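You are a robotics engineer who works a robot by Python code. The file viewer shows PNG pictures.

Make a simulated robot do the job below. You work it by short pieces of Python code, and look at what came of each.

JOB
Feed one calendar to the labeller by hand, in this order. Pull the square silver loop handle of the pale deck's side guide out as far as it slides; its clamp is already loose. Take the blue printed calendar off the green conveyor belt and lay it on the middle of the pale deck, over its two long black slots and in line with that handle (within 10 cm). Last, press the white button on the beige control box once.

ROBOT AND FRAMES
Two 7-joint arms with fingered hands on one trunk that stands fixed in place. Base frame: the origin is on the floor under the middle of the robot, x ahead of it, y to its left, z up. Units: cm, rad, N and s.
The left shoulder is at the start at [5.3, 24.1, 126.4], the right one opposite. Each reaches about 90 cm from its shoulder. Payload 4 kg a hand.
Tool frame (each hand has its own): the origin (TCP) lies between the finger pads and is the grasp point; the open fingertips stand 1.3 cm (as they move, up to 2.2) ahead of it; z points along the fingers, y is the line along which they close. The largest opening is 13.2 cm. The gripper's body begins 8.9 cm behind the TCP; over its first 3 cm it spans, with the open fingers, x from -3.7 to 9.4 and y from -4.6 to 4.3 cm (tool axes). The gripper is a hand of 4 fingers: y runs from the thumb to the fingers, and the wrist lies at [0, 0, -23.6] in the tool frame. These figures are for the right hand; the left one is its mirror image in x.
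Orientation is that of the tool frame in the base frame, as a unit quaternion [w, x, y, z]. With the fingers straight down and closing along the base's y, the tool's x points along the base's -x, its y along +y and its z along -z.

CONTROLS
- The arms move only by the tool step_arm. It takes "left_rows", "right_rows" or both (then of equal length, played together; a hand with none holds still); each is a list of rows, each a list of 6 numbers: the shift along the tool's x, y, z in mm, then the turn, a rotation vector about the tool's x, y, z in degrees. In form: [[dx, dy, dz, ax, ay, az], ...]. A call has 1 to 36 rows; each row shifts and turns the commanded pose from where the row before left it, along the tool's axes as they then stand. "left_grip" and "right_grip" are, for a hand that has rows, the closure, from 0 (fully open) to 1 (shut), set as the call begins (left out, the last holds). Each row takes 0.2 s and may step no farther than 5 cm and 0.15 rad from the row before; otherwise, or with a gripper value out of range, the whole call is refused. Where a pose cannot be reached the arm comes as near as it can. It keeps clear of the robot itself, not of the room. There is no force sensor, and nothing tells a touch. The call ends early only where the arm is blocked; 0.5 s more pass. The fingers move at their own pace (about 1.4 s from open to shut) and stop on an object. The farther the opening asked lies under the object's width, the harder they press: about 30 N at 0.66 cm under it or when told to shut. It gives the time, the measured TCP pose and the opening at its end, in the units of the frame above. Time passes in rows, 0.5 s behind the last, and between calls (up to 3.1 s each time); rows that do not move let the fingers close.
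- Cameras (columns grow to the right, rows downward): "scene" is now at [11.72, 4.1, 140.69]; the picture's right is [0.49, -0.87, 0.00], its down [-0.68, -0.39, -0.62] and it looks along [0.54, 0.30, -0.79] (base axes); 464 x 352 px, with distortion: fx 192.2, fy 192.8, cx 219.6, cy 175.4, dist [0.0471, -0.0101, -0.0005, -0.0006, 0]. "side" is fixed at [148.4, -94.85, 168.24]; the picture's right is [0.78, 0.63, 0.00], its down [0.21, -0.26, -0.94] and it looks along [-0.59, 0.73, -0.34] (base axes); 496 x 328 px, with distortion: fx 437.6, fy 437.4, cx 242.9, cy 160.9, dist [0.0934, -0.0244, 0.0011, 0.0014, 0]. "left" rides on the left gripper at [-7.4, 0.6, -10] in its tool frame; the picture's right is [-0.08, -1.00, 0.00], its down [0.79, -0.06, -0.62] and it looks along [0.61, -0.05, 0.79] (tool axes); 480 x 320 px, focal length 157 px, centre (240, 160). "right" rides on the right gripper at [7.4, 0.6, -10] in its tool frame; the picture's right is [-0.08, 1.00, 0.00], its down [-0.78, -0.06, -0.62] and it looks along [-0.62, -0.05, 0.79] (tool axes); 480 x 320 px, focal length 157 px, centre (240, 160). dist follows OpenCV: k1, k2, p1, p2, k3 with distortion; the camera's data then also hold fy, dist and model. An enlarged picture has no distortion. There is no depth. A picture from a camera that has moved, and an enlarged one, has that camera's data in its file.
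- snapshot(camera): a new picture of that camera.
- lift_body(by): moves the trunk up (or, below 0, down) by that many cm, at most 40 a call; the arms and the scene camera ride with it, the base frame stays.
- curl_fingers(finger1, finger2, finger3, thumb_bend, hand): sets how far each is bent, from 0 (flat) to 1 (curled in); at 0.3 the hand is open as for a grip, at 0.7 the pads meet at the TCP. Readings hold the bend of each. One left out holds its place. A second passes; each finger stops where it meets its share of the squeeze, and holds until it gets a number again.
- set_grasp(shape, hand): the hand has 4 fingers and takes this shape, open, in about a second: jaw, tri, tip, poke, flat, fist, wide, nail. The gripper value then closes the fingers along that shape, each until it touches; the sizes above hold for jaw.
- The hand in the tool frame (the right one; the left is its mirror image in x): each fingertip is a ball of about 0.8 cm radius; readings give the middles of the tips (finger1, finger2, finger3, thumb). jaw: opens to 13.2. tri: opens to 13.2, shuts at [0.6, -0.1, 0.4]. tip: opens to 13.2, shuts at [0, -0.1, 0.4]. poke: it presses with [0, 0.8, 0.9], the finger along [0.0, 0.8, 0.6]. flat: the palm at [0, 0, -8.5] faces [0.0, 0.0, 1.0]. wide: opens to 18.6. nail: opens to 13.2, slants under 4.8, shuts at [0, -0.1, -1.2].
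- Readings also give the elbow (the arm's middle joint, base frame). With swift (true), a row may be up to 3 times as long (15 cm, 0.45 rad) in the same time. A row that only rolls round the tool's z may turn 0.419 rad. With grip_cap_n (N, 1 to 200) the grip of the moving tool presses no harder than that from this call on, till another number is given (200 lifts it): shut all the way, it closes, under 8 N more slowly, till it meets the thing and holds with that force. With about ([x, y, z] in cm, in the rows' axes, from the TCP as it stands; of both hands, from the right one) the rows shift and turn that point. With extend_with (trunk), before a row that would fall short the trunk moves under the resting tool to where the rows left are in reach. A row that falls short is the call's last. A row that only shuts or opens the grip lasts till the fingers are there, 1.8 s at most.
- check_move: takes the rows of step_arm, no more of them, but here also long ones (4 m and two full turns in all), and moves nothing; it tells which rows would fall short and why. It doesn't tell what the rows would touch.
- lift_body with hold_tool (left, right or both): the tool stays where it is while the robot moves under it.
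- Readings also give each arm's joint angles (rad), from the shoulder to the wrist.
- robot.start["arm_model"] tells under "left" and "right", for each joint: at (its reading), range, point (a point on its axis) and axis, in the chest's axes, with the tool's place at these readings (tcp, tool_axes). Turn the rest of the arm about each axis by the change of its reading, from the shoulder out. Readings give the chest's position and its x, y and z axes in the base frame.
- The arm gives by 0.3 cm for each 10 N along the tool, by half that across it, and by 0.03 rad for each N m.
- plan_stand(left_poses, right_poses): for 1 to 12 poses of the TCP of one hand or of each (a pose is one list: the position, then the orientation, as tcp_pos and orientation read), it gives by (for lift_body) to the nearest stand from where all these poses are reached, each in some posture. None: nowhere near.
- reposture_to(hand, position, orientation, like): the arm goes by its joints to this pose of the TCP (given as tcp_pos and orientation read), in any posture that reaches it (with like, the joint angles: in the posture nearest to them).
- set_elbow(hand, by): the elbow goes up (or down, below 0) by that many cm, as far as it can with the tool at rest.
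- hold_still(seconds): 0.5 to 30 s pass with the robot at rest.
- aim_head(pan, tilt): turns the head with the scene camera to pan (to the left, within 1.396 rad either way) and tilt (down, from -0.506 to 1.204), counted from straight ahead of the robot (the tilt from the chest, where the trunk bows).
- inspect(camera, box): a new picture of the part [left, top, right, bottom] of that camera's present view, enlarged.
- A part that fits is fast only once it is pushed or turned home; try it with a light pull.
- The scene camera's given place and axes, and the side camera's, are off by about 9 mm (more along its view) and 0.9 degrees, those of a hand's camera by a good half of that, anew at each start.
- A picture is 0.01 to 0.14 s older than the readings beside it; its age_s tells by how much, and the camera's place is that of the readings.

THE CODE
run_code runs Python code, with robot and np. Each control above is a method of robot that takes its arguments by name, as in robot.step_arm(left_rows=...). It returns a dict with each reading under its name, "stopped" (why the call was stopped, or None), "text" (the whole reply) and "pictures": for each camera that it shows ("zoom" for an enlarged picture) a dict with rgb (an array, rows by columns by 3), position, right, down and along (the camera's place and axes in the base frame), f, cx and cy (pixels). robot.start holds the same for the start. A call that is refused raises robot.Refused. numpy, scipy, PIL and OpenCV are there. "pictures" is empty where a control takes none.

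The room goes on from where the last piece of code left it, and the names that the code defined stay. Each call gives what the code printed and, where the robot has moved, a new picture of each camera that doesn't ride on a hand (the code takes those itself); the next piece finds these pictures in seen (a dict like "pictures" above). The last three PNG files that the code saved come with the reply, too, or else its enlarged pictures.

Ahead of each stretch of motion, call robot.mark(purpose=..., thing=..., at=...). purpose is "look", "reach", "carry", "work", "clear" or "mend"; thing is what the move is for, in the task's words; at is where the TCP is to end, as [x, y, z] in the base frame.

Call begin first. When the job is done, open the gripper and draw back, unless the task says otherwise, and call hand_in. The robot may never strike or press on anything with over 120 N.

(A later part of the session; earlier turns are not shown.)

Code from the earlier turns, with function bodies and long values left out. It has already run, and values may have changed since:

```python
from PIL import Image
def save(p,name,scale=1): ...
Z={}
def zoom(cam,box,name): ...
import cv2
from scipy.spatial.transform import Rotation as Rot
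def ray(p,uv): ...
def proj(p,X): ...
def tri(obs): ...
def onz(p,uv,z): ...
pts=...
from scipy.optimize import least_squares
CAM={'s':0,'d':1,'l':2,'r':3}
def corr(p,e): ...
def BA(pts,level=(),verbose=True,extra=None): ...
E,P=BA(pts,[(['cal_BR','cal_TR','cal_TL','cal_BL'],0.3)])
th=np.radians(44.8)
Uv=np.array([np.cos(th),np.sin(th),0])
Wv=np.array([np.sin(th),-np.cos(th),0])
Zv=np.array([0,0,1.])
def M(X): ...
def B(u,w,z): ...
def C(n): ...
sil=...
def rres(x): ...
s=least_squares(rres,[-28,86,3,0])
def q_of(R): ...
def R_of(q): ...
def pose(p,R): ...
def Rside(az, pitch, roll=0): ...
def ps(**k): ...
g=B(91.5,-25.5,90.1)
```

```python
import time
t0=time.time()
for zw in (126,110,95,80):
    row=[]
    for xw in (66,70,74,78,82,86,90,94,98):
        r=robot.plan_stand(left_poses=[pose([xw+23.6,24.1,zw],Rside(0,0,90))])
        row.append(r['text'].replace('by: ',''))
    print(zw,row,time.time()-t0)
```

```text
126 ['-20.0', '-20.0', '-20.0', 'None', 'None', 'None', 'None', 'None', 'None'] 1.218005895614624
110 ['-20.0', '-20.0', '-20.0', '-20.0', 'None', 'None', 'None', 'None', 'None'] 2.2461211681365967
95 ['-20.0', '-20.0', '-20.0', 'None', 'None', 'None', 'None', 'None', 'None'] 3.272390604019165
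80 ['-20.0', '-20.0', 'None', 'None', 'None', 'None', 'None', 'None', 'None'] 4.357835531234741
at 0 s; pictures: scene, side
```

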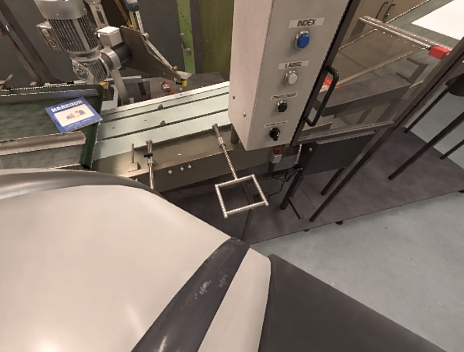

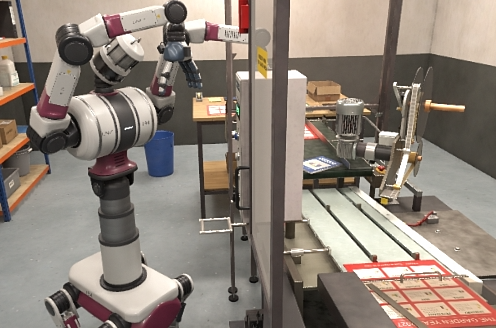

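```python
S0=robot.start['pictures']
Z['d_full']=S0['side']; Z['s_full']=S0['scene']; Z['l_full']=S0['left']; Z['r_full']=S0['right']
for uv in [(233,297),(254,279),(245,239),(203,215)]:
    X=onz(C('d_full'),uv,1); print(uv,X,M(X))
for nm,o in {'sleeve_far':[('s_handle',(169,86)),('r_handle',(313,265))],'sleeve_near':[('s_handle',(178,108)),('r_handle',(298,250))]}.items():
    X,e=tri([(C(n),uv) for n,uv in o]); print(nm,M(X),e)

AM=robot.start['arm_model']
def fk(hand,q,chest=None):
    m=AM[hand]; T=np.eye(4); pts_=[]
    for i in range(7):
        a=np.array(m['axis'][i]);a/=np.linalg.norm(a);p=np.array(m['point'][i])
        pts_.append((T@np.r_[p,1])[:3])
        Ri=Rot.from_rotvec(a*(q[i]-m['at'][i])).as_matrix()
        Ti=np.eye(4);Ti[:3,:3]=Ri;Ti[:3,3]=p-Ri@p
        T=T@Ti
    p=(T@np.r_[m['tcp'],1])[:3]; R=T[:3,:3]@np.array(m['tool_axes']).T
    pts_=np.array(pts_)
    if chest is not None:
        c,A=chest; p=c+A@p; R=A@R; pts_=c+pts_@A.T
    return p,R,pts_
def chest_of(r): return np.array(r['chest position']),np.array(r['chest axes']).T
last=robot.start
print(fk('right',last['right_joint angles'],chest_of(last)))

from scipy.spatial.transform import Slerp
from scipy.interpolate import CubicSpline
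def cur(hand,r=None):
    r=r or last
    return np.array(r[hand+'_tcp_pos'],float),R_of(r[hand+'_orientation'])
def rows_from(poses):
    rows=[]
    for (p0,R0),(p1,R1) in zip(poses[:-1],poses[1:]):
        rows.append([float(a) for a in np.r_[R0.T@(p1-p0)*10,np.degrees(Rot.from_matrix(R0.T@R1).as_rotvec())]])
    return rows
def path(wps,vmax=3.5,wmax=0.11,n=None,ease=0.25,smooth=True):
    # smooth path through the waypoints [(p,R),...] with eased ends
    ps_=np.array([w[0] for w in wps]); Rs=Rot.from_matrix([w[1] for w in wps])
    d=[max(np.linalg.norm(ps_[i+1]-ps_[i])/vmax,(Rs[i].inv()*Rs[i+1]).magnitude()/wmax,1e-3) for i in range(len(wps)-1)]
    t=np.r_[0,np.cumsum(d)]
    if n is None: n=max(2,int(np.ceil(t[-1]/(1-ease*0.8))))
    s=(np.arange(n)+0.5)/n; v=np.clip(np.minimum(s,1-s)/max(ease,1e-6),0.0,1)**0.7; s=np.r_[0,np.cumsum(v)]; s=s/s[-1]*t[-1]; s[-1]=t[-1]
    if smooth and len(wps)>2:
        from scipy.spatial.transform import RotationSpline
        pp=CubicSpline(t,ps_,bc_type='natural')(s); RR=Slerp(t,Rs)(s).as_matrix()
    else:
        pp=np.array([np.interp(s,t,ps_[:,k]) for k in range(3)]).T; RR=Slerp(t,Rs)(s).as_matrix()
    return list(zip(pp,RR))
def lim(rows):
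    a=np.array(rows); return len(rows),np.linalg.norm(a[:,:3],axis=1).max()/10,np.radians(np.linalg.norm(a[:,3:],axis=1).max())
def show(r,hands=('left','right')):
    print('t',r['time_s'],'stopped',r['stopped'])
    for h in hands:
        print(h,'tcp',r[h+'_tcp_pos'],'M',M(r[h+'_tcp_pos']),'q',r[h+'_orientation'],'open',r[h+'_opening'],'\n  joints',r[h+'_joint angles'],'elbow',r[h+'_elbow'],'\n  tips',r[h+'_fingertips'],r[h+'_bend'])
    print('chest',r['chest position'],r['chest axes'],r['trunk travel left (down, up)'])
sl=np.radians(6.4)
Wd=Wv*np.cos(sl)+Zv*np.sin(sl); Nd=np.cross(Wd,Uv); print(Nd)
Rh=np.c_[-Wd,Uv,-Nd]; print(np.linalg.det(Rh))
bar=B(36.85,21.2,88.13)
pre=bar+Nd*11
rows=rows_from(path([cur('right'),(pre,Rh)],vmax=4.0))
print(lim(rows))
rr=rows+rows_from(path([(pre,Rh),(bar,Rh)]))+rows_from(path([(bar,Rh),(bar-11*Uv,Rh)]))
print(robot.check_move(right_rows=rr)['text'])
```

```text
(233, 297) [ 1.54 73.33  1.  ] [ 52.77 -50.95   1.  ]
(254, 279) [ 0.42 95.51  1.  ] [ 67.6  -67.48   1.  ]
(245, 239) [-35.75 131.28   1.  ] [  67.14 -118.35    1.  ]
(203, 215) [-88.6  140.59   1.  ] [  36.2  -162.19    1.  ]
sleeve_far [69.54 21.76 87.85] [0.19 0.19]
sleeve_near [66.15 21.94 87.04] [0.05 0.05]
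(array([ 38.48,   6.03, 141.81]), array([[-1.,  0.,  0.],
       [ 0.,  1., -0.],
       [-0., -0., -1.]]), array([[  5.35, -16.99, 126.28],
       [  5.35, -24.09, 126.28],
       [  9.85, -23.46, 135.53],
       [ 21.42, -19.24, 156.38],
       [ 27.35, -11.88, 161.15],
       [ 38.47,   6.05, 165.44],
       [ 38.48,   6.05, 159.94]]))
[-0.08  0.08  0.99]
0.9999999999999999
(14, np.float64(3.8729771316940145), np.float64(0.07094001056972774))
every row is in reach
right fingertips at the last pose, as now bent (base frame): [[36.9, 10.0, 87.3], [38.6, 8.4, 87.6], [40.2, 6.8, 87.8], [28.0, -2.1, 87.6]]
at 0 s; pictures: scene, side
```

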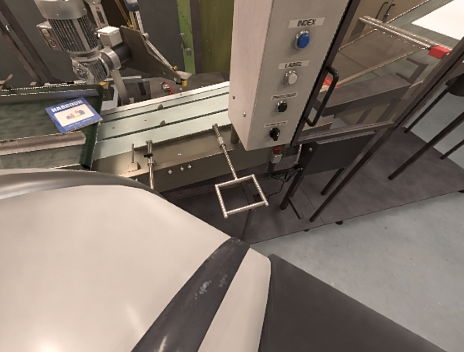

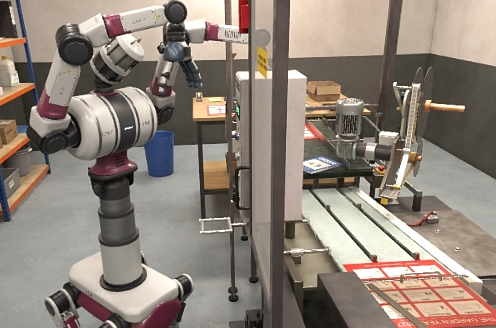

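```python
robot.mark(purpose='reach',thing='square silver loop handle',at=[float(a) for a in bar])
pre=bar+Nd*8
rows=rows_from(path([cur('right'),(pre,Rh)],vmax=4.0))
print(lim(rows))
last=robot.step_arm(right_rows=rows,right_grip=0.5)
show(last,['right']); print(list(last['pictures']))
cmdR=(pre,Rh)
s=robot.snapshot(camera='right')['pictures']['right']; Z['r_pre']=s
def overlay(name,ptsd,scale=2,out=None,lines=()):
    p=C(name); im=cv2.resize(np.ascontiguousarray(p['rgb']),None,fx=scale,fy=scale,interpolation=cv2.INTER_CUBIC)
    f=lambda X: tuple(int(round(a)) for a in (proj(p,X)+0.5)*scale-0.5)
    for k,X in ptsd.items():
        if (np.array(X)-p['position'])@p['along']>1:
            cv2.circle(im,f(X),4,(255,0,0),1); cv2.putText(im,k,f(X),cv2.FONT_HERSHEY_SIMPLEX,0.4,(255,255,0),1)
    for a,b in lines: cv2.line(im,f(a),f(b),(0,255,0),1)
    Image.fromarray(im).save(out or name+'_o.png')
def tips(hand,r=None):
    r=r or last; p,R=cur(hand,r); return {f't{i}':p+R@np.array(t) for i,t in enumerate(r[hand+'_fingertips'])}
overlay('r_pre',{**{k:P[k] for k in P if k.startswith('H_')},**tips('right'),'bar':bar})
```

```text
(15, np.float64(3.873876631276295), np.float64(0.0664593875118851))
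t 4.3 stopped None
right tcp [40.37, 11.69, 96.05] M [36.88 20.15 96.05] q [0.052, 0.384, 0.922, -0.021] open 6.55 
  joints [1.92, -0.232, 1.038, 1.583, -1.271, -1.075, 0.871] elbow [37.07, -13.52, 136.02] 
  tips [[2.29, 3.92, 0.54], [-0.01, 3.97, 0.49], [-2.27, 3.97, 0.52], [-0.09, -4.28, 0.38]] [0.5, 0.5, 0.5, 0.5]
chest [3.27, -0.02, 126.5] [[0.9999, 0.0, -0.0121], [0.0, 1.0, -0.0002], [0.0121, 0.0002, 0.9999]] [-27.5, 7.6]
[]
at 4 s; pictures: scene, side, r_pre_o.png
```

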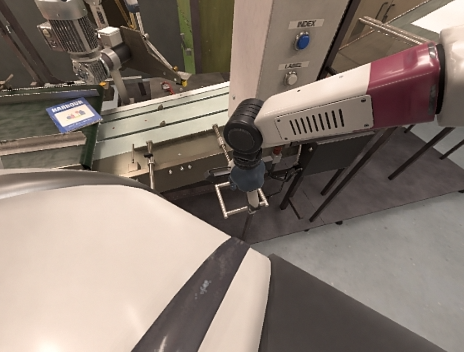

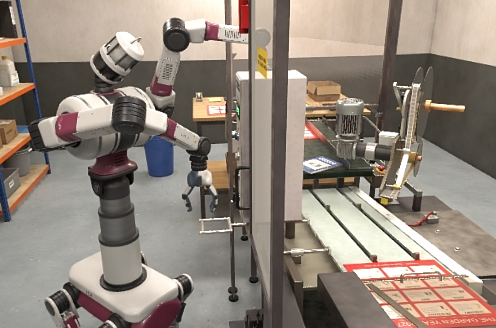

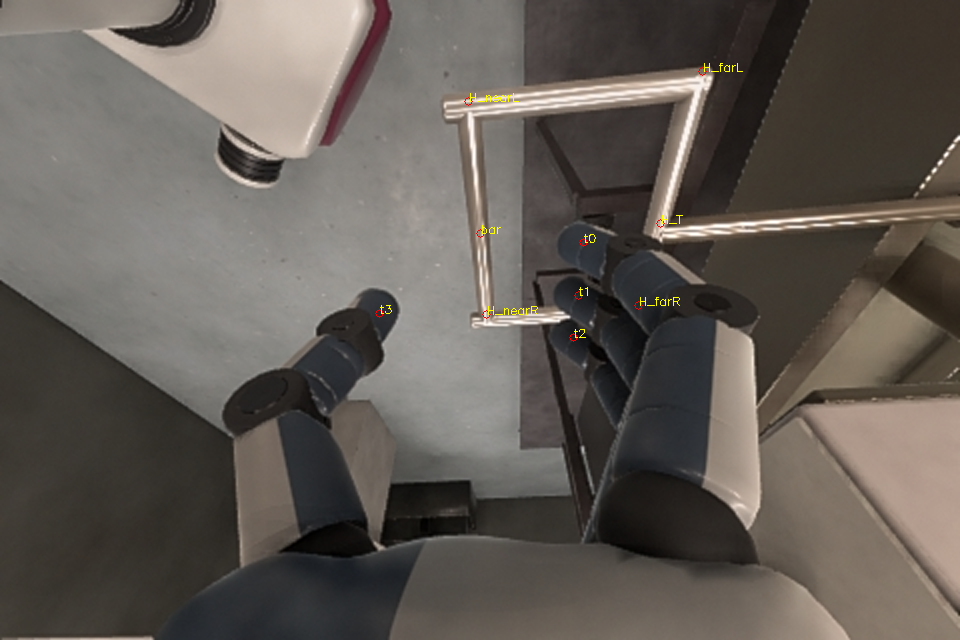

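```python
for k,uv in {'H_nearL':(469,107),'H_farL':(703,78),'H_T':(664,233),'H_nearR':(488,320)}.items():
    pts[k].append(('r_pre',(uv[0]/2-.25,uv[1]/2-.25)))
E,P=BA(pts,[(['cal_BR','cal_TR','cal_TL','cal_BL'],0.2)],verbose=False)
print(np.c_[E[:,:3],np.degrees(E[:,3:])])
for k in P:
    if k[:2] in('H_','ca','wh','ro'): print(k,M(P[k]))
bar=(P['H_nearL']+P['H_nearR'])/2; print(M(bar))
gp=bar-0.1*Nd
robot.mark(purpose='reach',thing='square silver loop handle',at=[float(a) for a in gp])
rows=rows_from(path([cmdR,(gp,Rh)],vmax=2.5))
last=robot.step_arm(right_rows=rows); cmdR=(gp,Rh)
last=robot.step_arm(right_rows=[[0]*6],right_grip=1.0,grip_cap_n=25)
show(last,['right'])
Z['r_g']=robot.snapshot(camera='right')['pictures']['right']
overlay('r_g',{**{k:P[k] for k in P if k.startswith('H_')},**tips('right'),'bar':bar})
zoom('side',[180,165,260,245],'d_g'); save(Z['d_g'],'d_g.png',2)
```

```text
[[ 0.23  0.17  0.77  0.21  0.36 -0.78]
 [-0.03 -0.11  0.4   0.08 -0.52  0.62]
 [ 0.09  0.01 -0.43 -0.02  0.23  0.  ]
 [-0.15 -0.1  -0.17 -0.17 -0.02  0.63]]
H_farL [47.47 14.7  87.65]
H_farR [47.51 27.72 89.09]
H_nearL [36.79 14.85 87.72]
H_nearR [36.74 27.43 89.21]
H_T [47.46 21.7  88.64]
rod_end [77.96 21.86 88.31]
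cal_BR [ 89.83 -22.78  90.75]
cal_TR [108.51 -32.45  90.72]
cal_TL [101.55 -45.54  90.86]
cal_BL [ 82.98 -36.05  90.9 ]
white [ 48.94  32.41 119.76]
rod2end [49.74 -6.33 84.96]
[36.77 21.14 88.46]
t 8.9 stopped None
right tcp [40.92, 10.8, 87.87] M [36.65 21.17 87.87] q [0.051, 0.384, 0.922, -0.022] open 0.21 
  joints [1.749, -0.255, 0.941, 1.513, -1.412, -1.009, 0.901] elbow [37.95, -12.75, 129.88] 
  tips [[2.31, 0.87, 0.35], [-0.04, 0.88, 0.45], [-2.39, 0.78, 0.45], [-0.01, -0.56, 0.2]] [0.7, 0.7, 0.7, 0.73]
chest [3.44, -0.01, 126.48] [[0.9999, 0.0, -0.0138], [0.0, 1.0, -0.0001], [0.0138, 0.0001, 0.9999]] [-27.5, 7.6]
d_g (324, 496, 3) 1779.8 340.9 -16.6
at 9 s; pictures: scene, side, r_g_o.png, d_g.png
```

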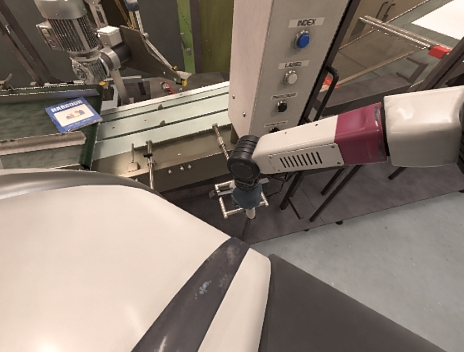

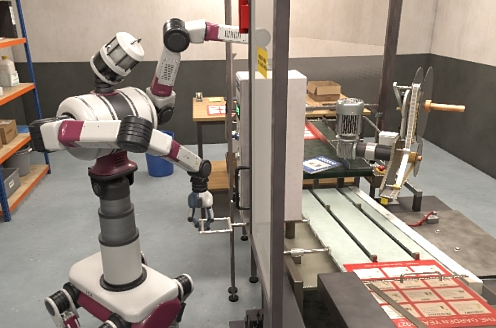

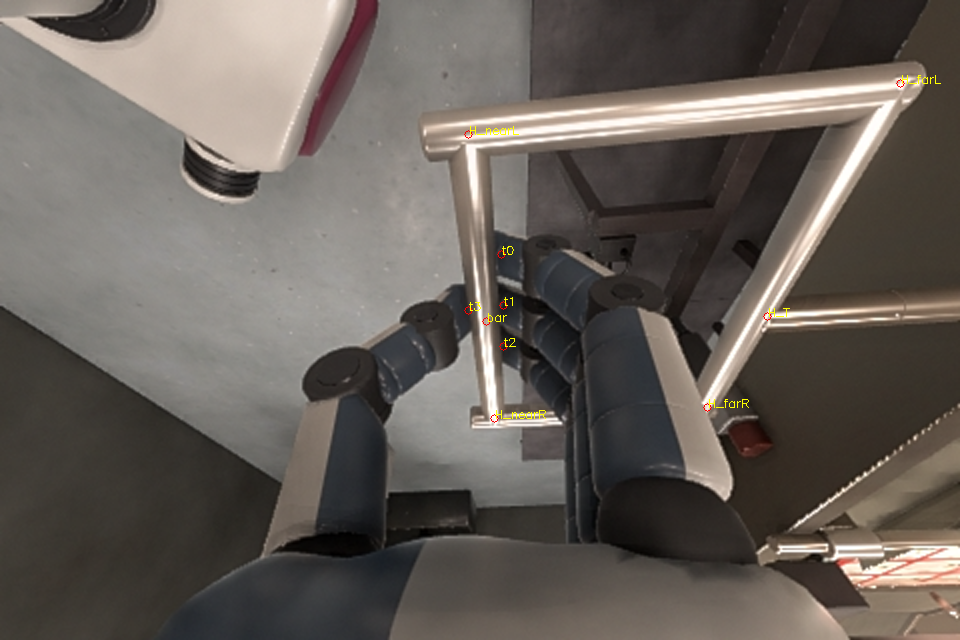

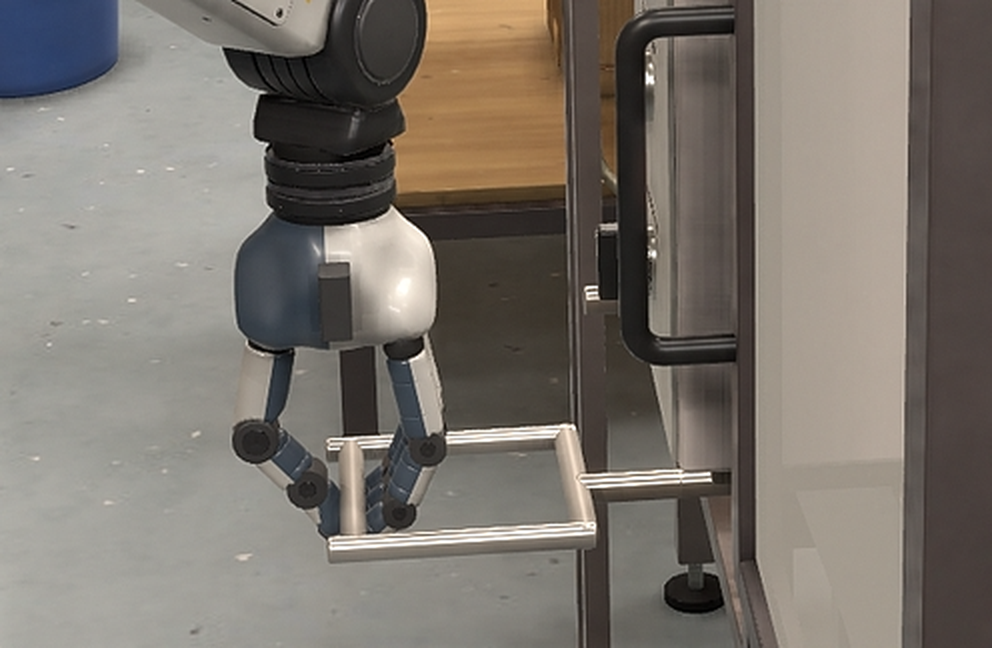

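```python
robot.mark(purpose='work',thing='square silver loop handle',at=[float(a) for a in gp-8*Uv])
def pull(d,dz=0,n=3):
    global last,cmdR
    tgt=(cmdR[0]-d*Uv+dz*Nd,Rh)
    last=robot.step_arm(right_rows=rows_from(path([cmdR,tgt],n=n,ease=0.2))); cmdR=tgt
    p,R=cur('right'); lag=M(p-cmdR[0]); fy=np.mean([t[1] for t in last['right_fingertips'][:3]])
    print('cmd',M(cmdR[0]),'lag',lag,'fingers y',round(fy,2),'open',last['right_opening'],'rot',np.degrees(Rot.from_matrix(Rh.T@R).as_rotvec()),last['stopped'])
    return lag[0],fy
lag,fy=pull(3.5,-0.3,5)
if lag<0.35 and fy<1.4 and not last['stopped']:
    for i in range(4):
        lag2,fy2=pull(1.4,0,2)
        if lag2>lag+0.15 or fy2>fy+0.35 or last['stopped']: break
show(last,['right'])
zoom('scene',[195,110,285,225],'s_h2'); save(Z['s_h2'],'s_h2.png',2)
zoom('side',[170,165,250,245],'d_g2'); save(Z['d_g2'],'d_g2.png',2)
```

```text
cmd [33.27 21.19 88.07] lag [ 0.4   0.19 -0.51] fingers y 1.03 open 0.09 rot [0.08 0.03 0.02] None
t 10.4 stopped None
right tcp [38.95, 8.56, 87.56] M [33.67 21.37 87.56] q [0.051, 0.384, 0.922, -0.022] open 0.09 
  joints [1.782, -0.215, 0.922, 1.655, -1.468, -0.97, 1.005] elbow [38.18, -14.28, 131.09] 
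  tips [[2.31, 0.99, 0.54], [-0.09, 1.11, 0.5], [-2.31, 0.98, 0.52], [-0.03, -0.07, -0.02]] [0.69, 0.69, 0.69, 0.75]
chest [3.6, 0.16, 126.36] [[0.9999, 0.0, -0.0148], [0.0, 1.0, -0.0009], [0.0148, 0.0009, 0.9999]] [-27.5, 7.6]
s_h2 (354, 464, 3) 597.2 169.0 201.2
d_g2 (324, 496, 3) 1779.8 381.5 -16.6
at 10 s; pictures: scene, side, s_h2.png, d_g2.png
```

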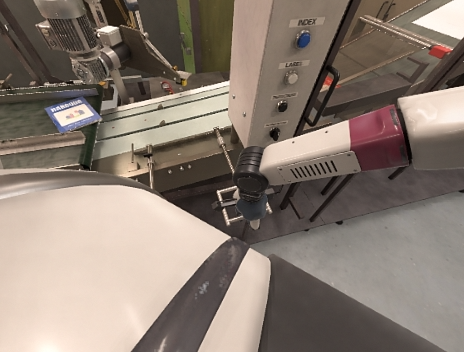

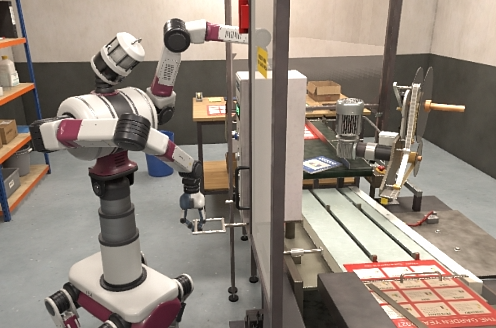

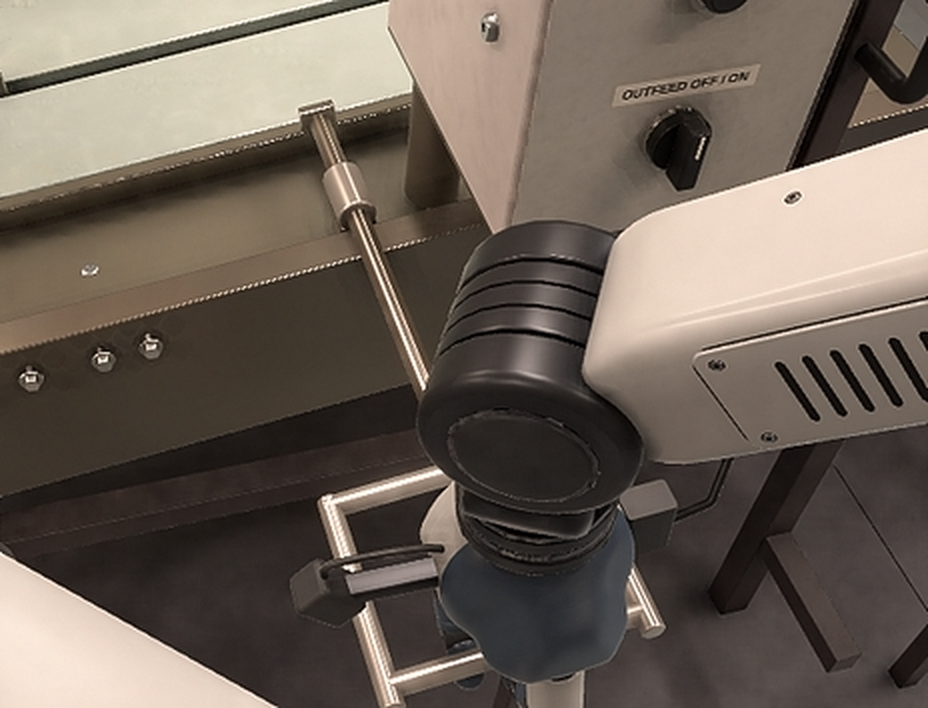

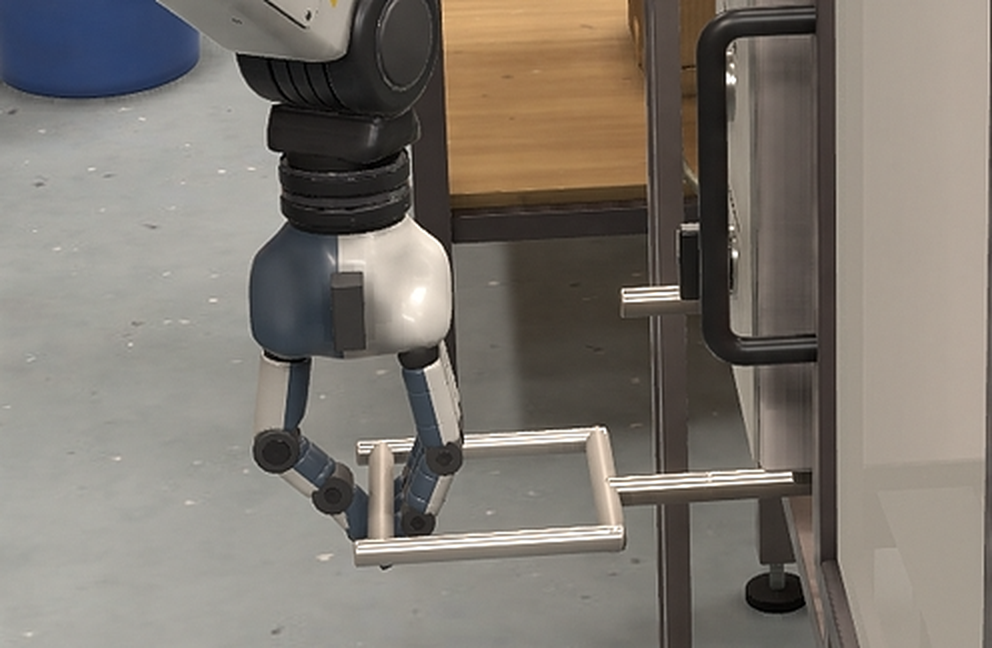

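```python
def hpos():
    p=robot.inspect(camera='side',box=[170,165,250,245])['pictures']['zoom']
    return p
ref=Z['d_g2']['rgb']; tmpl=cv2.cvtColor(ref[208:282,285:322],cv2.COLOR_RGB2GRAY)
def hshift():
    g=cv2.cvtColor(hpos()['rgb'],cv2.COLOR_RGB2GRAY)
    m=cv2.matchTemplate(g[195:300,180:340],tmpl,cv2.TM_CCOEFF_NORMED); _,v,_,l=cv2.minMaxLoc(m)
    return (285-(l[0]+180))/10.8+2.5,round(v,2)
h0=hshift(); print(h0)
for i in range(5):
    lag2,fy2=pull(1.0 if i==0 else 1.3,0,2)
    h=hshift(); print('handle out',h)
    if lag2>lag+0.15 or fy2>fy+0.35 or last['stopped'] or h[0]-h0[0]<0.6: break
    h0=h
show(last,['right'])
zoom('scene',[195,110,285,225],'s_h2'); save(Z['s_h2'],'s_h2.png',2)
zoom('side',[170,165,250,245],'d_g3'); save(Z['d_g3'],'d_g3.png',2)
```

```text
(2.5, 1.0)
cmd [32.27 21.19 88.07] lag [ 0.57  0.05 -0.46] fingers y 1.03 open 0.09 rot [-0.02  0.08  0.02] None
handle out (3.4259259259259256, 0.92)
t 11.1 stopped None
right tcp [38.26, 8.07, 87.61] M [32.83 21.23 87.61] q [0.051, 0.384, 0.922, -0.021] open 0.09 
  joints [1.794, -0.208, 0.915, 1.693, -1.482, -0.956, 1.035] elbow [38.02, -14.67, 131.57] 
  tips [[2.31, 0.99, 0.54], [-0.09, 1.11, 0.5], [-2.31, 0.98, 0.52], [-0.03, -0.07, -0.02]] [0.69, 0.69, 0.69, 0.75]
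chest [3.59, 0.15, 126.36] [[0.9999, 0.0, -0.0148], [0.0, 1.0, -0.0008], [0.0148, 0.0008, 0.9999]] [-27.5, 7.6]
s_h2 (354, 464, 3) 597.2 169.0 201.2
d_g3 (324, 496, 3) 1779.8 381.5 -16.6
at 11 s; pictures: scene, side, s_h2.png, d_g3.png
```

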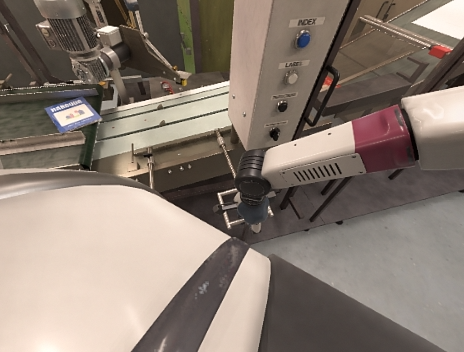

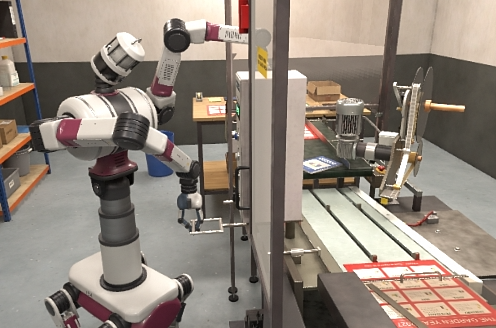

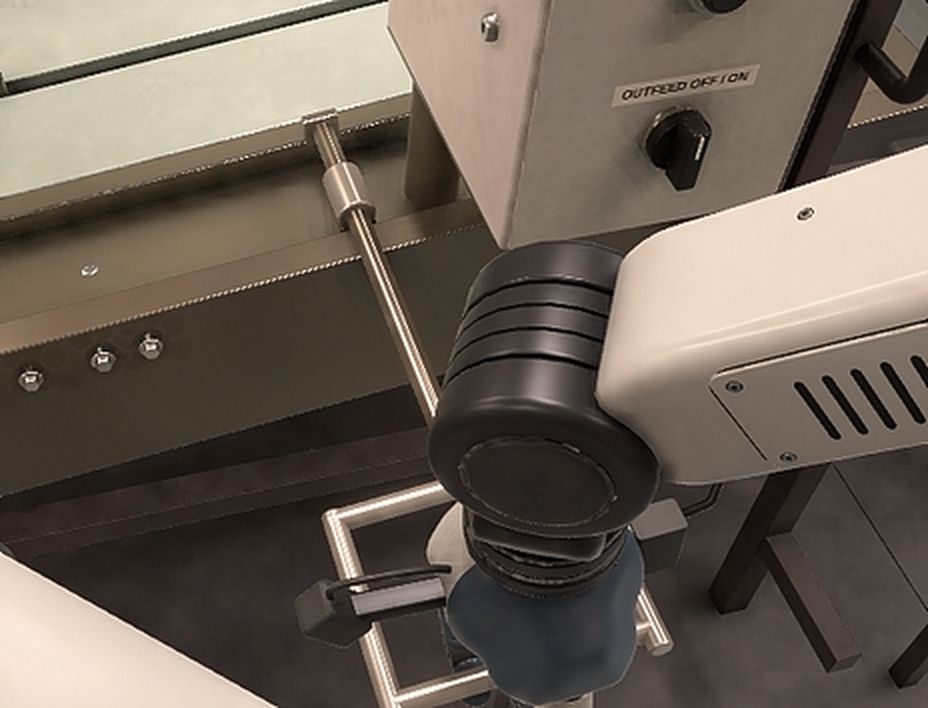

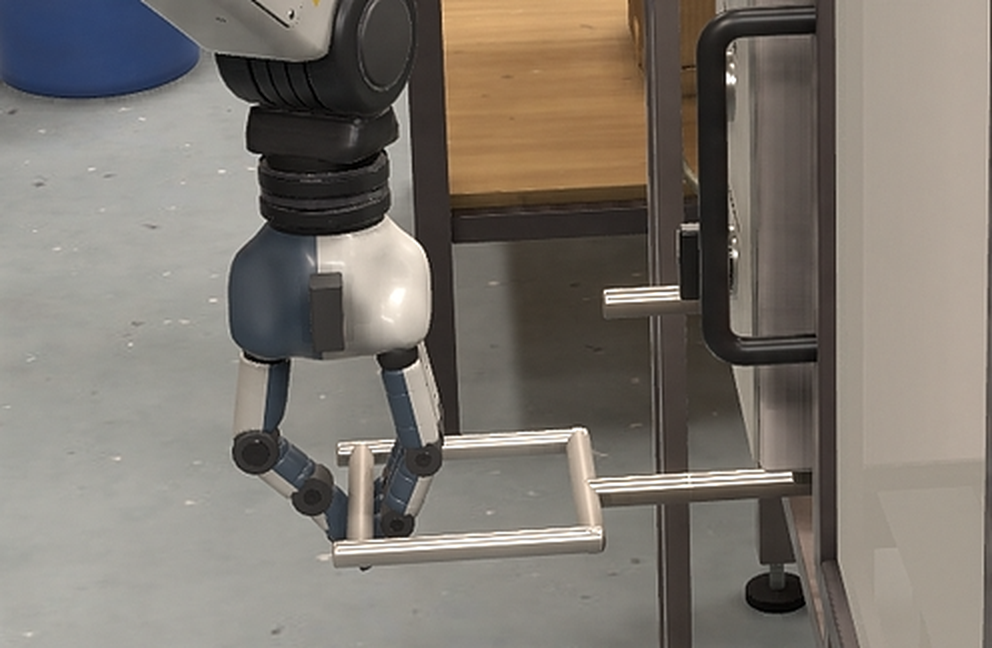

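```python
h0=hshift()
for i in range(4):
    lag2,fy2=pull(1.4,0,2)
    h=hshift(); print('handle out',h)
    if lag2>0.85 or fy2>fy+0.3 or last['stopped'] or h[0]-h0[0]<0.95: break
    h0=h
show(last,['right'])
zoom('scene',[195,110,285,225],'s_h2'); save(Z['s_h2'],'s_h2.png',2)
zoom('side',[170,165,250,245],'d_g3'); save(Z['d_g3'],'d_g3.png',2)
```

```text
cmd [30.87 21.19 88.07] lag [ 0.81  0.23 -0.51] fingers y 1.21 open 0.05 rot [-0.01  0.08  0.17] None
handle out (3.9814814814814814, 0.97)
t 12.0 stopped None
right tcp [37.57, 7.13, 87.56] M [31.68 21.41 87.56] q [0.051, 0.385, 0.921, -0.021] open 0.05 
  joints [1.806, -0.199, 0.904, 1.737, -1.499, -0.941, 1.068] elbow [37.84, -15.01, 131.79] 
  tips [[2.28, 1.2, 0.65], [-0.06, 1.26, 0.52], [-2.27, 1.17, 0.58], [-0.1, 0.4, -0.19]] [0.67, 0.67, 0.68, 0.75]
chest [3.62, 0.2, 126.18] [[0.9999, 0.0, -0.0155], [0.0, 1.0, -0.0015], [0.0155, 0.0015, 0.9999]] [-27.5, 7.6]
s_h2 (354, 464, 3) 597.2 169.0 201.2
d_g3 (324, 496, 3) 1779.8 381.5 -16.6
at 12 s; pictures: scene, side, s_h2.png, d_g3.png
```

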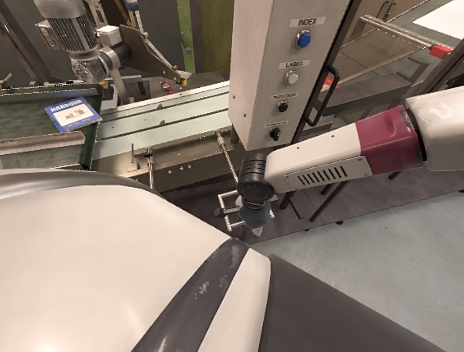

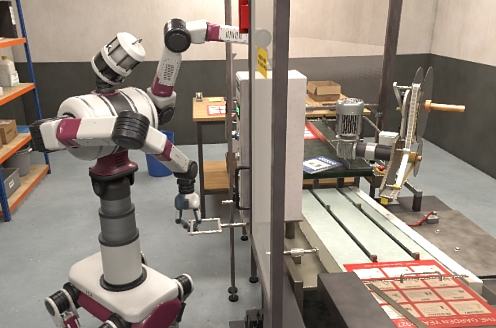

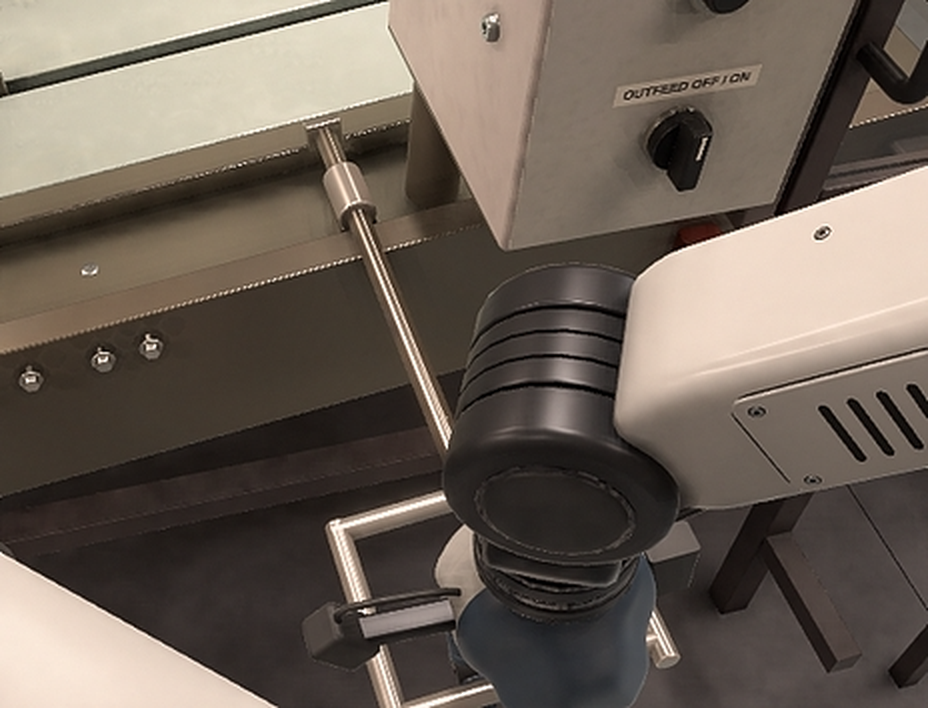

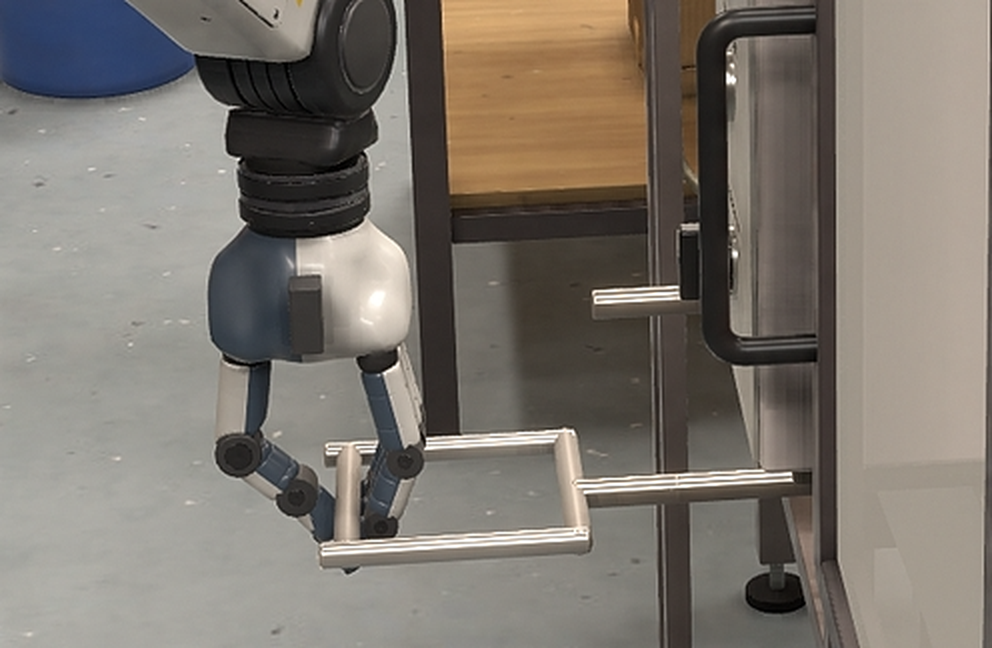

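```python
def ik(hand,p,R,chest,q0,wq=0.02):
    rg=np.array(AM[hand]['range']); q0=np.clip(q0,rg[:,0]+1e-3,rg[:,1]-1e-3)
    def f(q):
        pp,RR,_=fk(hand,q,chest)
        return np.r_[pp-p,30*Rot.from_matrix(R.T@RR).as_rotvec(),wq*(q-q0)]
    s=least_squares(f,q0,bounds=(rg[:,0],rg[:,1]))
    return s.x,np.linalg.norm(s.fun[:6])
def bowed(by=-20,ang=19):
    A=Rot.from_rotvec([0,np.radians(ang),0]).as_matrix()
    return np.array([3.3+33*np.sin(np.radians(ang)),0,126.3+by]),A
btn=P['white']
Rready=Rside(58,-5)
ready=btn-11*Uv+2*Wv+[0,0,-1]
p0=cmdR[0]
wps=[(p0,Rh),(p0+Nd*7,Rh),(B(35,28,108),Rot.from_matrix([Rh,Rready]).mean().as_matrix()),(ready,Rready)]
ph=path(wps,vmax=3.5,wmax=0.12)
rows=rows_from(ph); print(lim(rows))
q=np.array(last['right_joint angles'])
for p,R in ph[::2]+[ph[-1]]:
    q,e=ik('right',p,R,chest_of(last),q); J=fk('right',q,chest_of(last))[2]
    print(M(p),q,round(e,2),'elbow',M(J[3]),'wrist',M(J[5]))
for f in np.linspace(0.2,1,5):
    ch=bowed(-20*f,19*f); q,e=ik('right',ready,Rready,ch,q); J=fk('right',q,ch)[2]; print(f,q,round(e,2),'elbow',M(J[3]))
q,e=ik('right',btn,Rready,ch,q); print(q,e)
print(robot.check_move(right_rows=rows)['text'])
print(ps(right_poses=[pose(ready,Rready),pose(btn,Rready)],left_poses=[pose(B(91.5,25,86),Rside(45,25))]))
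```

```text
(21, np.float64(2.534063957689888), np.float64(0.1152509632599394))
[30.87 21.19 88.07] [ 1.83 -0.19  0.91  1.79 -1.51 -0.94  1.1 ] 0.0 elbow [ 16.51  37.83 132.42] wrist [ 30.86  18.56 111.55]
[30.83 20.86 90.2 ] [ 1.87 -0.17  0.95  1.81 -1.47 -0.96  1.09] 0.0 elbow [ 16.09  37.95 133.86] wrist [ 30.82  18.23 113.69]
[30.85 20.41 94.65] [ 1.95 -0.14  1.03  1.85 -1.4  -1.02  1.07] 0.0 elbow [ 15.01  38.28 136.62] wrist [ 30.84  17.78 118.13]
[31.43 21.1  99.54] [ 2.06 -0.01  1.08  2.04 -1.57 -0.93  1.2 ] 0.0 elbow [ 11.41  40.74 140.52] wrist [ 26.7   19.32 122.63]
[ 32.58  23.17 103.22] [ 2.09  0.16  1.1   2.19 -1.85 -0.86  1.33] 0.0 elbow [  7.06  44.46 141.55] wrist [ 22.79  22.51 124.72]
[ 33.98  25.91 106.03] [ 2.04  0.34  1.11  2.29 -2.17 -0.83  1.4 ] 0.0 elbow [  2.4  48.8 139.5] wrist [ 19.64  26.45 124.8 ]
[ 35.27  28.57 108.6 ] [ 1.93  0.53  1.13  2.34 -2.49 -0.78  1.43] 0.0 elbow [ -2.46  52.42 135.53] wrist [ 17.16  30.35 123.68]
[ 36.28  30.69 111.39] [ 1.79  0.69  1.21  2.35 -2.79 -0.69  1.45] 0.0 elbow [ -6.98  54.57 130.74] wrist [ 15.36  33.68 121.97]
[ 37.05  32.39 114.36] [ 1.31  0.82  1.66  2.32 -2.86 -0.59  1.14] 0.0 elbow [-11.65  54.69 119.38] wrist [ 14.45  36.47 119.9 ]
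[ 37.58  33.59 116.89] [ 0.97  0.8   1.98  2.27 -2.86 -0.43  0.91] 0.0 elbow [-13.51  52.45 112.29] wrist [ 14.49  38.47 118.05]
[ 37.89  34.28 118.46] [ 0.84  0.77  2.11  2.23 -2.86 -0.32  0.82] 0.0 elbow [-13.83  51.   109.4 ] wrist [ 14.91  39.59 116.91]
[ 37.94  34.41 118.76] [ 0.82  0.76  2.13  2.22 -2.86 -0.3   0.81] 0.0 elbow [-13.83  50.74 108.93] wrist [ 15.02  39.79 116.69]
0.2 [ 0.94  0.77  2.16  2.31 -2.8  -0.41  0.83] 0.0 elbow [-12.04  53.07 106.5 ]
0.4 [ 1.08  0.77  2.2   2.4  -2.72 -0.54  0.85] 0.0 elbow [ -9.69  55.45 104.18]
0.6000000000000001 [ 1.25  0.75  2.25  2.46 -2.63 -0.66  0.88] 0.0 elbow [ -6.87  57.77 102.2 ]
0.8 [ 1.42  0.72  2.31  2.5  -2.53 -0.79  0.92] 0.0 elbow [ -3.69  59.95 100.7 ]
1.0 [ 1.61  0.68  2.37  2.51 -2.41 -0.9   0.94] 0.17 elbow [-0.2  61.8  99.53]
[ 1.67  0.38  2.22  2.21 -2.56 -0.88  0.88] 8.572974288355134e-06
every row is in reach
right fingertips at the last pose, as now bent (base frame): [[49.4, 3.9, 119.9], [51.4, 2.7, 120.0], [53.3, 1.5, 119.9], [51.0, 2.1, 119.0]]
by: -20.0
at 12 s; pictures: scene, side
```

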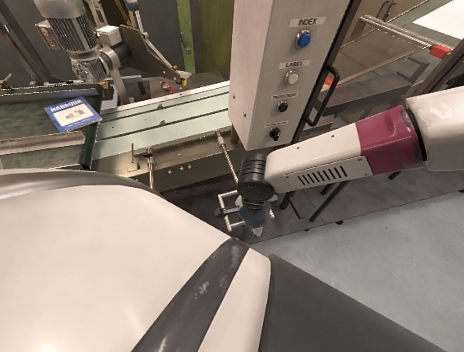

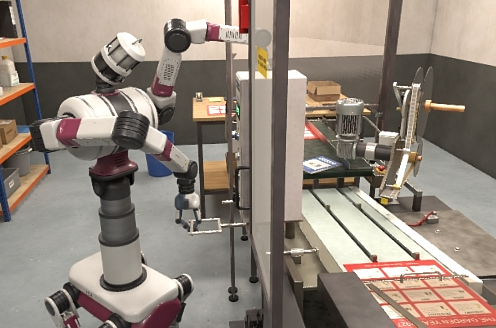

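```python
Rwait=Rside(50,50); wait=B(35,31,110)
p0=cmdR[0]
wps=[(p0,Rh),(p0+Nd*6+0.5*Uv,Rh),(wait,Rwait)]
ph=path(wps,vmax=3.2,wmax=0.11)
rows=rows_from(ph); print(lim(rows))
q=np.array(last['right_joint angles'])
for p,R in ph[::3]+[ph[-1]]:
    q,e=ik('right',p,R,chest_of(last),q); print(M(p),q,round(e,2))
ch=bowed(); q2,e=ik('right',wait,Rwait,ch,q); print(q2,e,M(fk('right',q2,ch)[2][3]))
robot.mark(purpose='clear',thing='square silver loop handle',at=[float(a) for a in wait])
last=robot.step_arm(right_rows=[[0]*6],right_grip=0.45)
print(last['right_opening'])
last=robot.step_arm(right_rows=rows); cmdR=(wait,Rwait)
last=robot.set_grasp(shape='poke',hand='right')
show(last,['right'])
zoom('side',[170,165,250,245],'d_g4'); print(hshift())
zoom('side',[150,110,250,210],'d_poke'); save(Z['d_poke'],'d_poke.png',2)
Z['r_poke']=robot.snapshot(camera='right')['pictures']['right']
overlay('r_poke',{**{k:P[k] for k in ['white','blue','black','boxBL']},**tips('right')})
```

```text
(11, np.float64(3.010761562437531), np.float64(0.105184256900699))
[30.87 21.19 88.07] [ 1.83 -0.19  0.91  1.79 -1.51 -0.94  1.1 ] 0.0
[31.34 20.51 93.81] [ 1.93 -0.15  1.02  1.83 -1.41 -1.02  1.06] 0.0
[ 32.64  23.1  101.58] [ 2.07  0.09  1.09  2.09 -1.66 -0.89  1.19] 0.0
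[ 34.39  28.84 108.01] [ 2.11  0.4   1.09  2.21 -1.93 -0.75  1.16] 0.0
[ 35.  31. 110.] [ 2.11  0.5   1.09  2.23 -2.01 -0.69  1.13] 0.0
[ 2.65  0.59  1.64  2.24 -1.32 -1.09  0.93] 2.4653568295965617e-05 [ -1.85  55.58 126.4 ]
7.23
t 17.9 stopped None
right tcp [46.56, 2.57, 109.84] M [ 34.85  30.98 109.84] q [0.118, 0.318, 0.884, 0.321] open 0.0 
  joints [2.15, 0.468, 1.03, 2.217, -2.023, -0.635, 1.164] elbow [32.73, -37.44, 142.1] 
  tips [[2.3, 1.0, -3.19], [0.03, 1.09, -2.96], [-2.28, 0.91, -2.91], [-0.06, 0.22, 0.49]] [0.81, 0.79, 0.8, 0.85]
chest [3.4, 0.04, 126.27] [[0.9999, 0.0, -0.0132], [0.0, 1.0, 0.0], [0.0132, 0.0, 0.9999]] [-27.5, 7.6]
d_g4 (324, 496, 3) 1779.8 381.5 -16.6
(3.9814814814814814, 0.96)
d_poke (324, 496, 3) 1419.8 386.6 165.1
at 18 s; pictures: scene, side, d_g4.png, d_poke.png, r_poke_o.png
```

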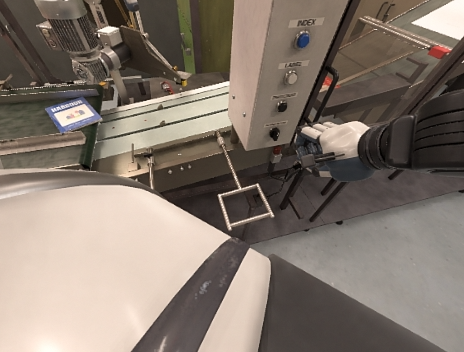

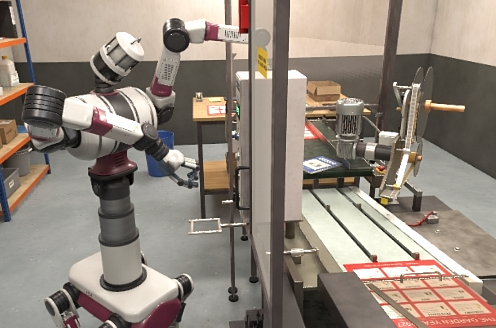

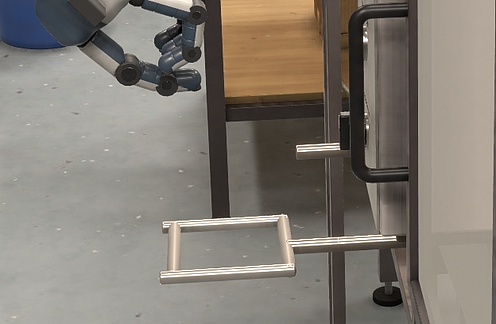

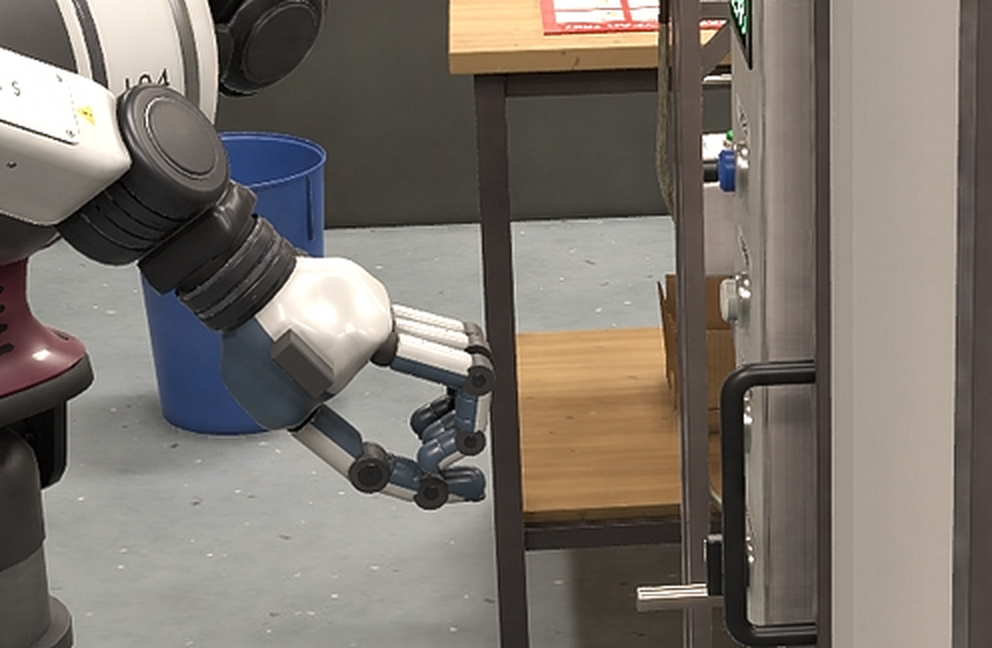

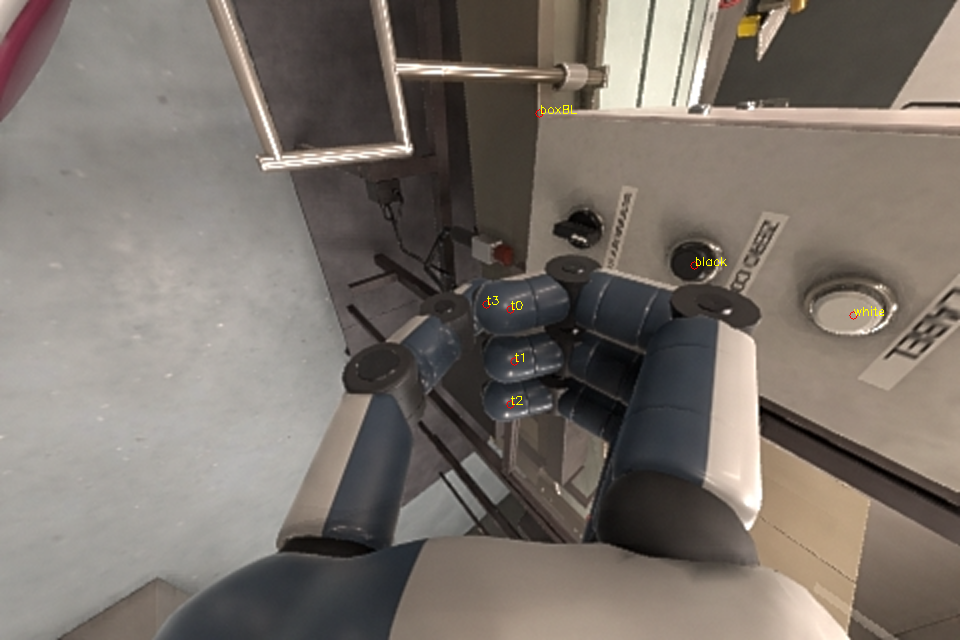

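```python
print(ps(left_poses=[pose(B(91.2,-25.4,90.3),Rside(115,8)),pose(B(93.4,13.3,86),Rside(-2,45))]))
robot.mark(purpose='reach',thing='blue printed calendar',at=[42.0,46.1,112.0])
last=robot.lift_body(by=-20,hold_tool='right')
print(last['text'])
Z['l_1']=robot.snapshot(camera='left')['pictures']['left']
overlay('l_1',{k:P[k] for k in P if k[:3] in('cal','red','dog','tsc')})
```

```text
by: -20.0
time_s: 21.5
left_tcp_pos: [44.61, 45.95, 109.07]
left_orientation: [-0.047, 0.001, 0.999, -0.002]
left_opening: 13.19
left_shape: jaw
left_bend: [0.3, 0.3, 0.3, 0.3]
left_fingertips: [[-2.27, 7.34, 0.46], [0.0, 7.48, 0.45], [2.29, 7.47, 0.49], [0.03, -7.63, 0.33]]
left_joint angles: [2.955, -0.314, -1.288, 1.763, 0.592, -1.532, 0.295]
left_elbow: [35.84, 15.99, 132.57]
right_tcp_pos: [46.57, 2.6, 109.98]
right_orientation: [0.119, 0.318, 0.884, 0.321]
right_opening: 0.0
right_shape: poke
right_bend: [0.81, 0.8, 0.81, 0.34]
right_fingertips: [[2.31, 1.08, -3.35], [0.04, 1.1, -3.21], [-2.29, 1.04, -3.28], [-0.07, 0.07, 0.34]]
right_joint angles: [2.876, 0.593, 1.511, 2.241, -1.265, -0.986, 0.89]
right_elbow: [35.25, -40.78, 128.7]
trunk travel left (down, up): [-7.5, 27.6]
chest position: [13.89, -0.02, 106.51]
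chest axes: [[0.908, -0.0001, -0.4191], [0.0, 1.0, -0.0001], [0.4191, 0.0001, 0.908]]
head pan, tilt: [0.515, 0.904]
the left hand was carried 2.6 cm aside
at 22 s; pictures: scene, side, l_1_o.png
```

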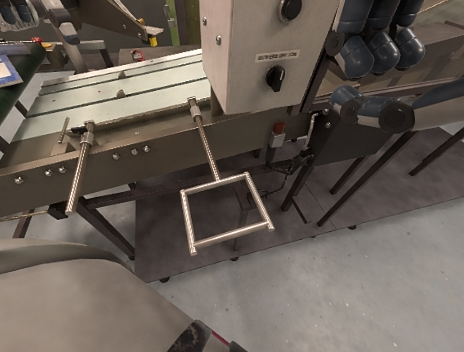

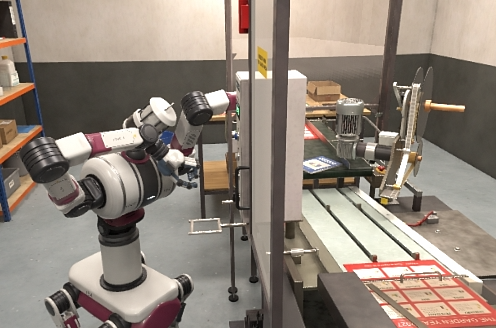

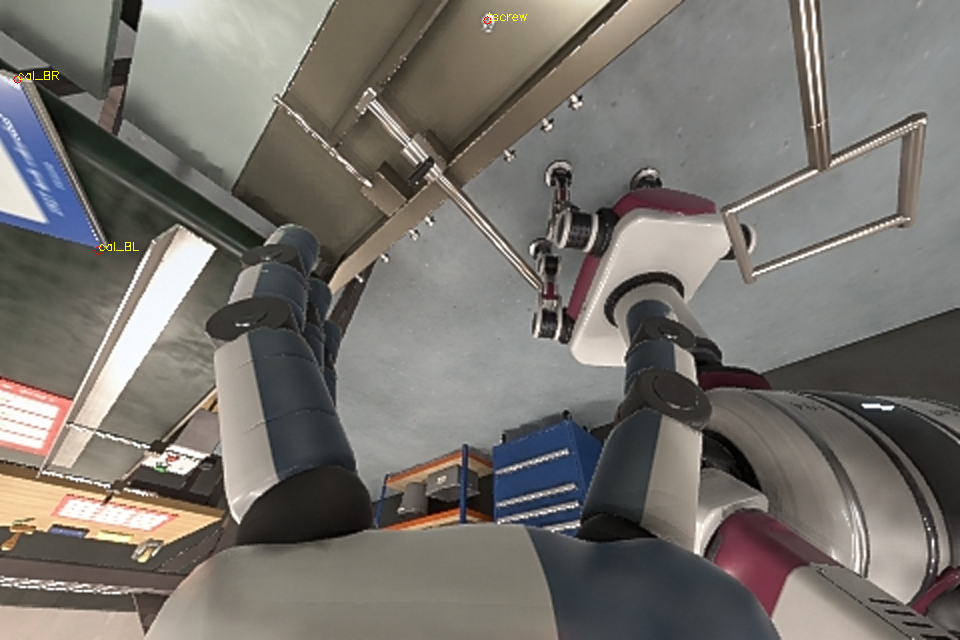

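```python
robot.mark(purpose='look',thing='blue printed calendar and pale deck',at=last['left_tcp_pos'])
last=robot.aim_head(pan=0.85,tilt=0.15)
print(last['stopped'],list(last['pictures']))
Z['s_2']=robot.snapshot(camera='scene')['pictures']['scene']
print({k:v for k,v in Z['s_2'].items() if k!='rgb'})
overlay('s_2',{k:P[k] for k in P if k[:3] in('cal','red','dog','tsc','far','box','scr','whi')},scale=2.5)
```

```text
None []
{'position': array([ 26.35,   7.91, 126.86]), 'right': array([ 0.75, -0.66,  0.  ]), 'down': array([-0.1 , -0.11, -0.99]), 'along': array([ 0.65,  0.74, -0.15]), 'f': 192.2, 'cx': 219.6, 'cy': 175.4, 'fy': 192.8, 'dist': array([ 0.05, -0.01, -0.  , -0.  ,  0.  ]), 'model': 'radial', 'age_s': 0.025}
at 23 s; pictures: scene, side, s_2_o.png
```

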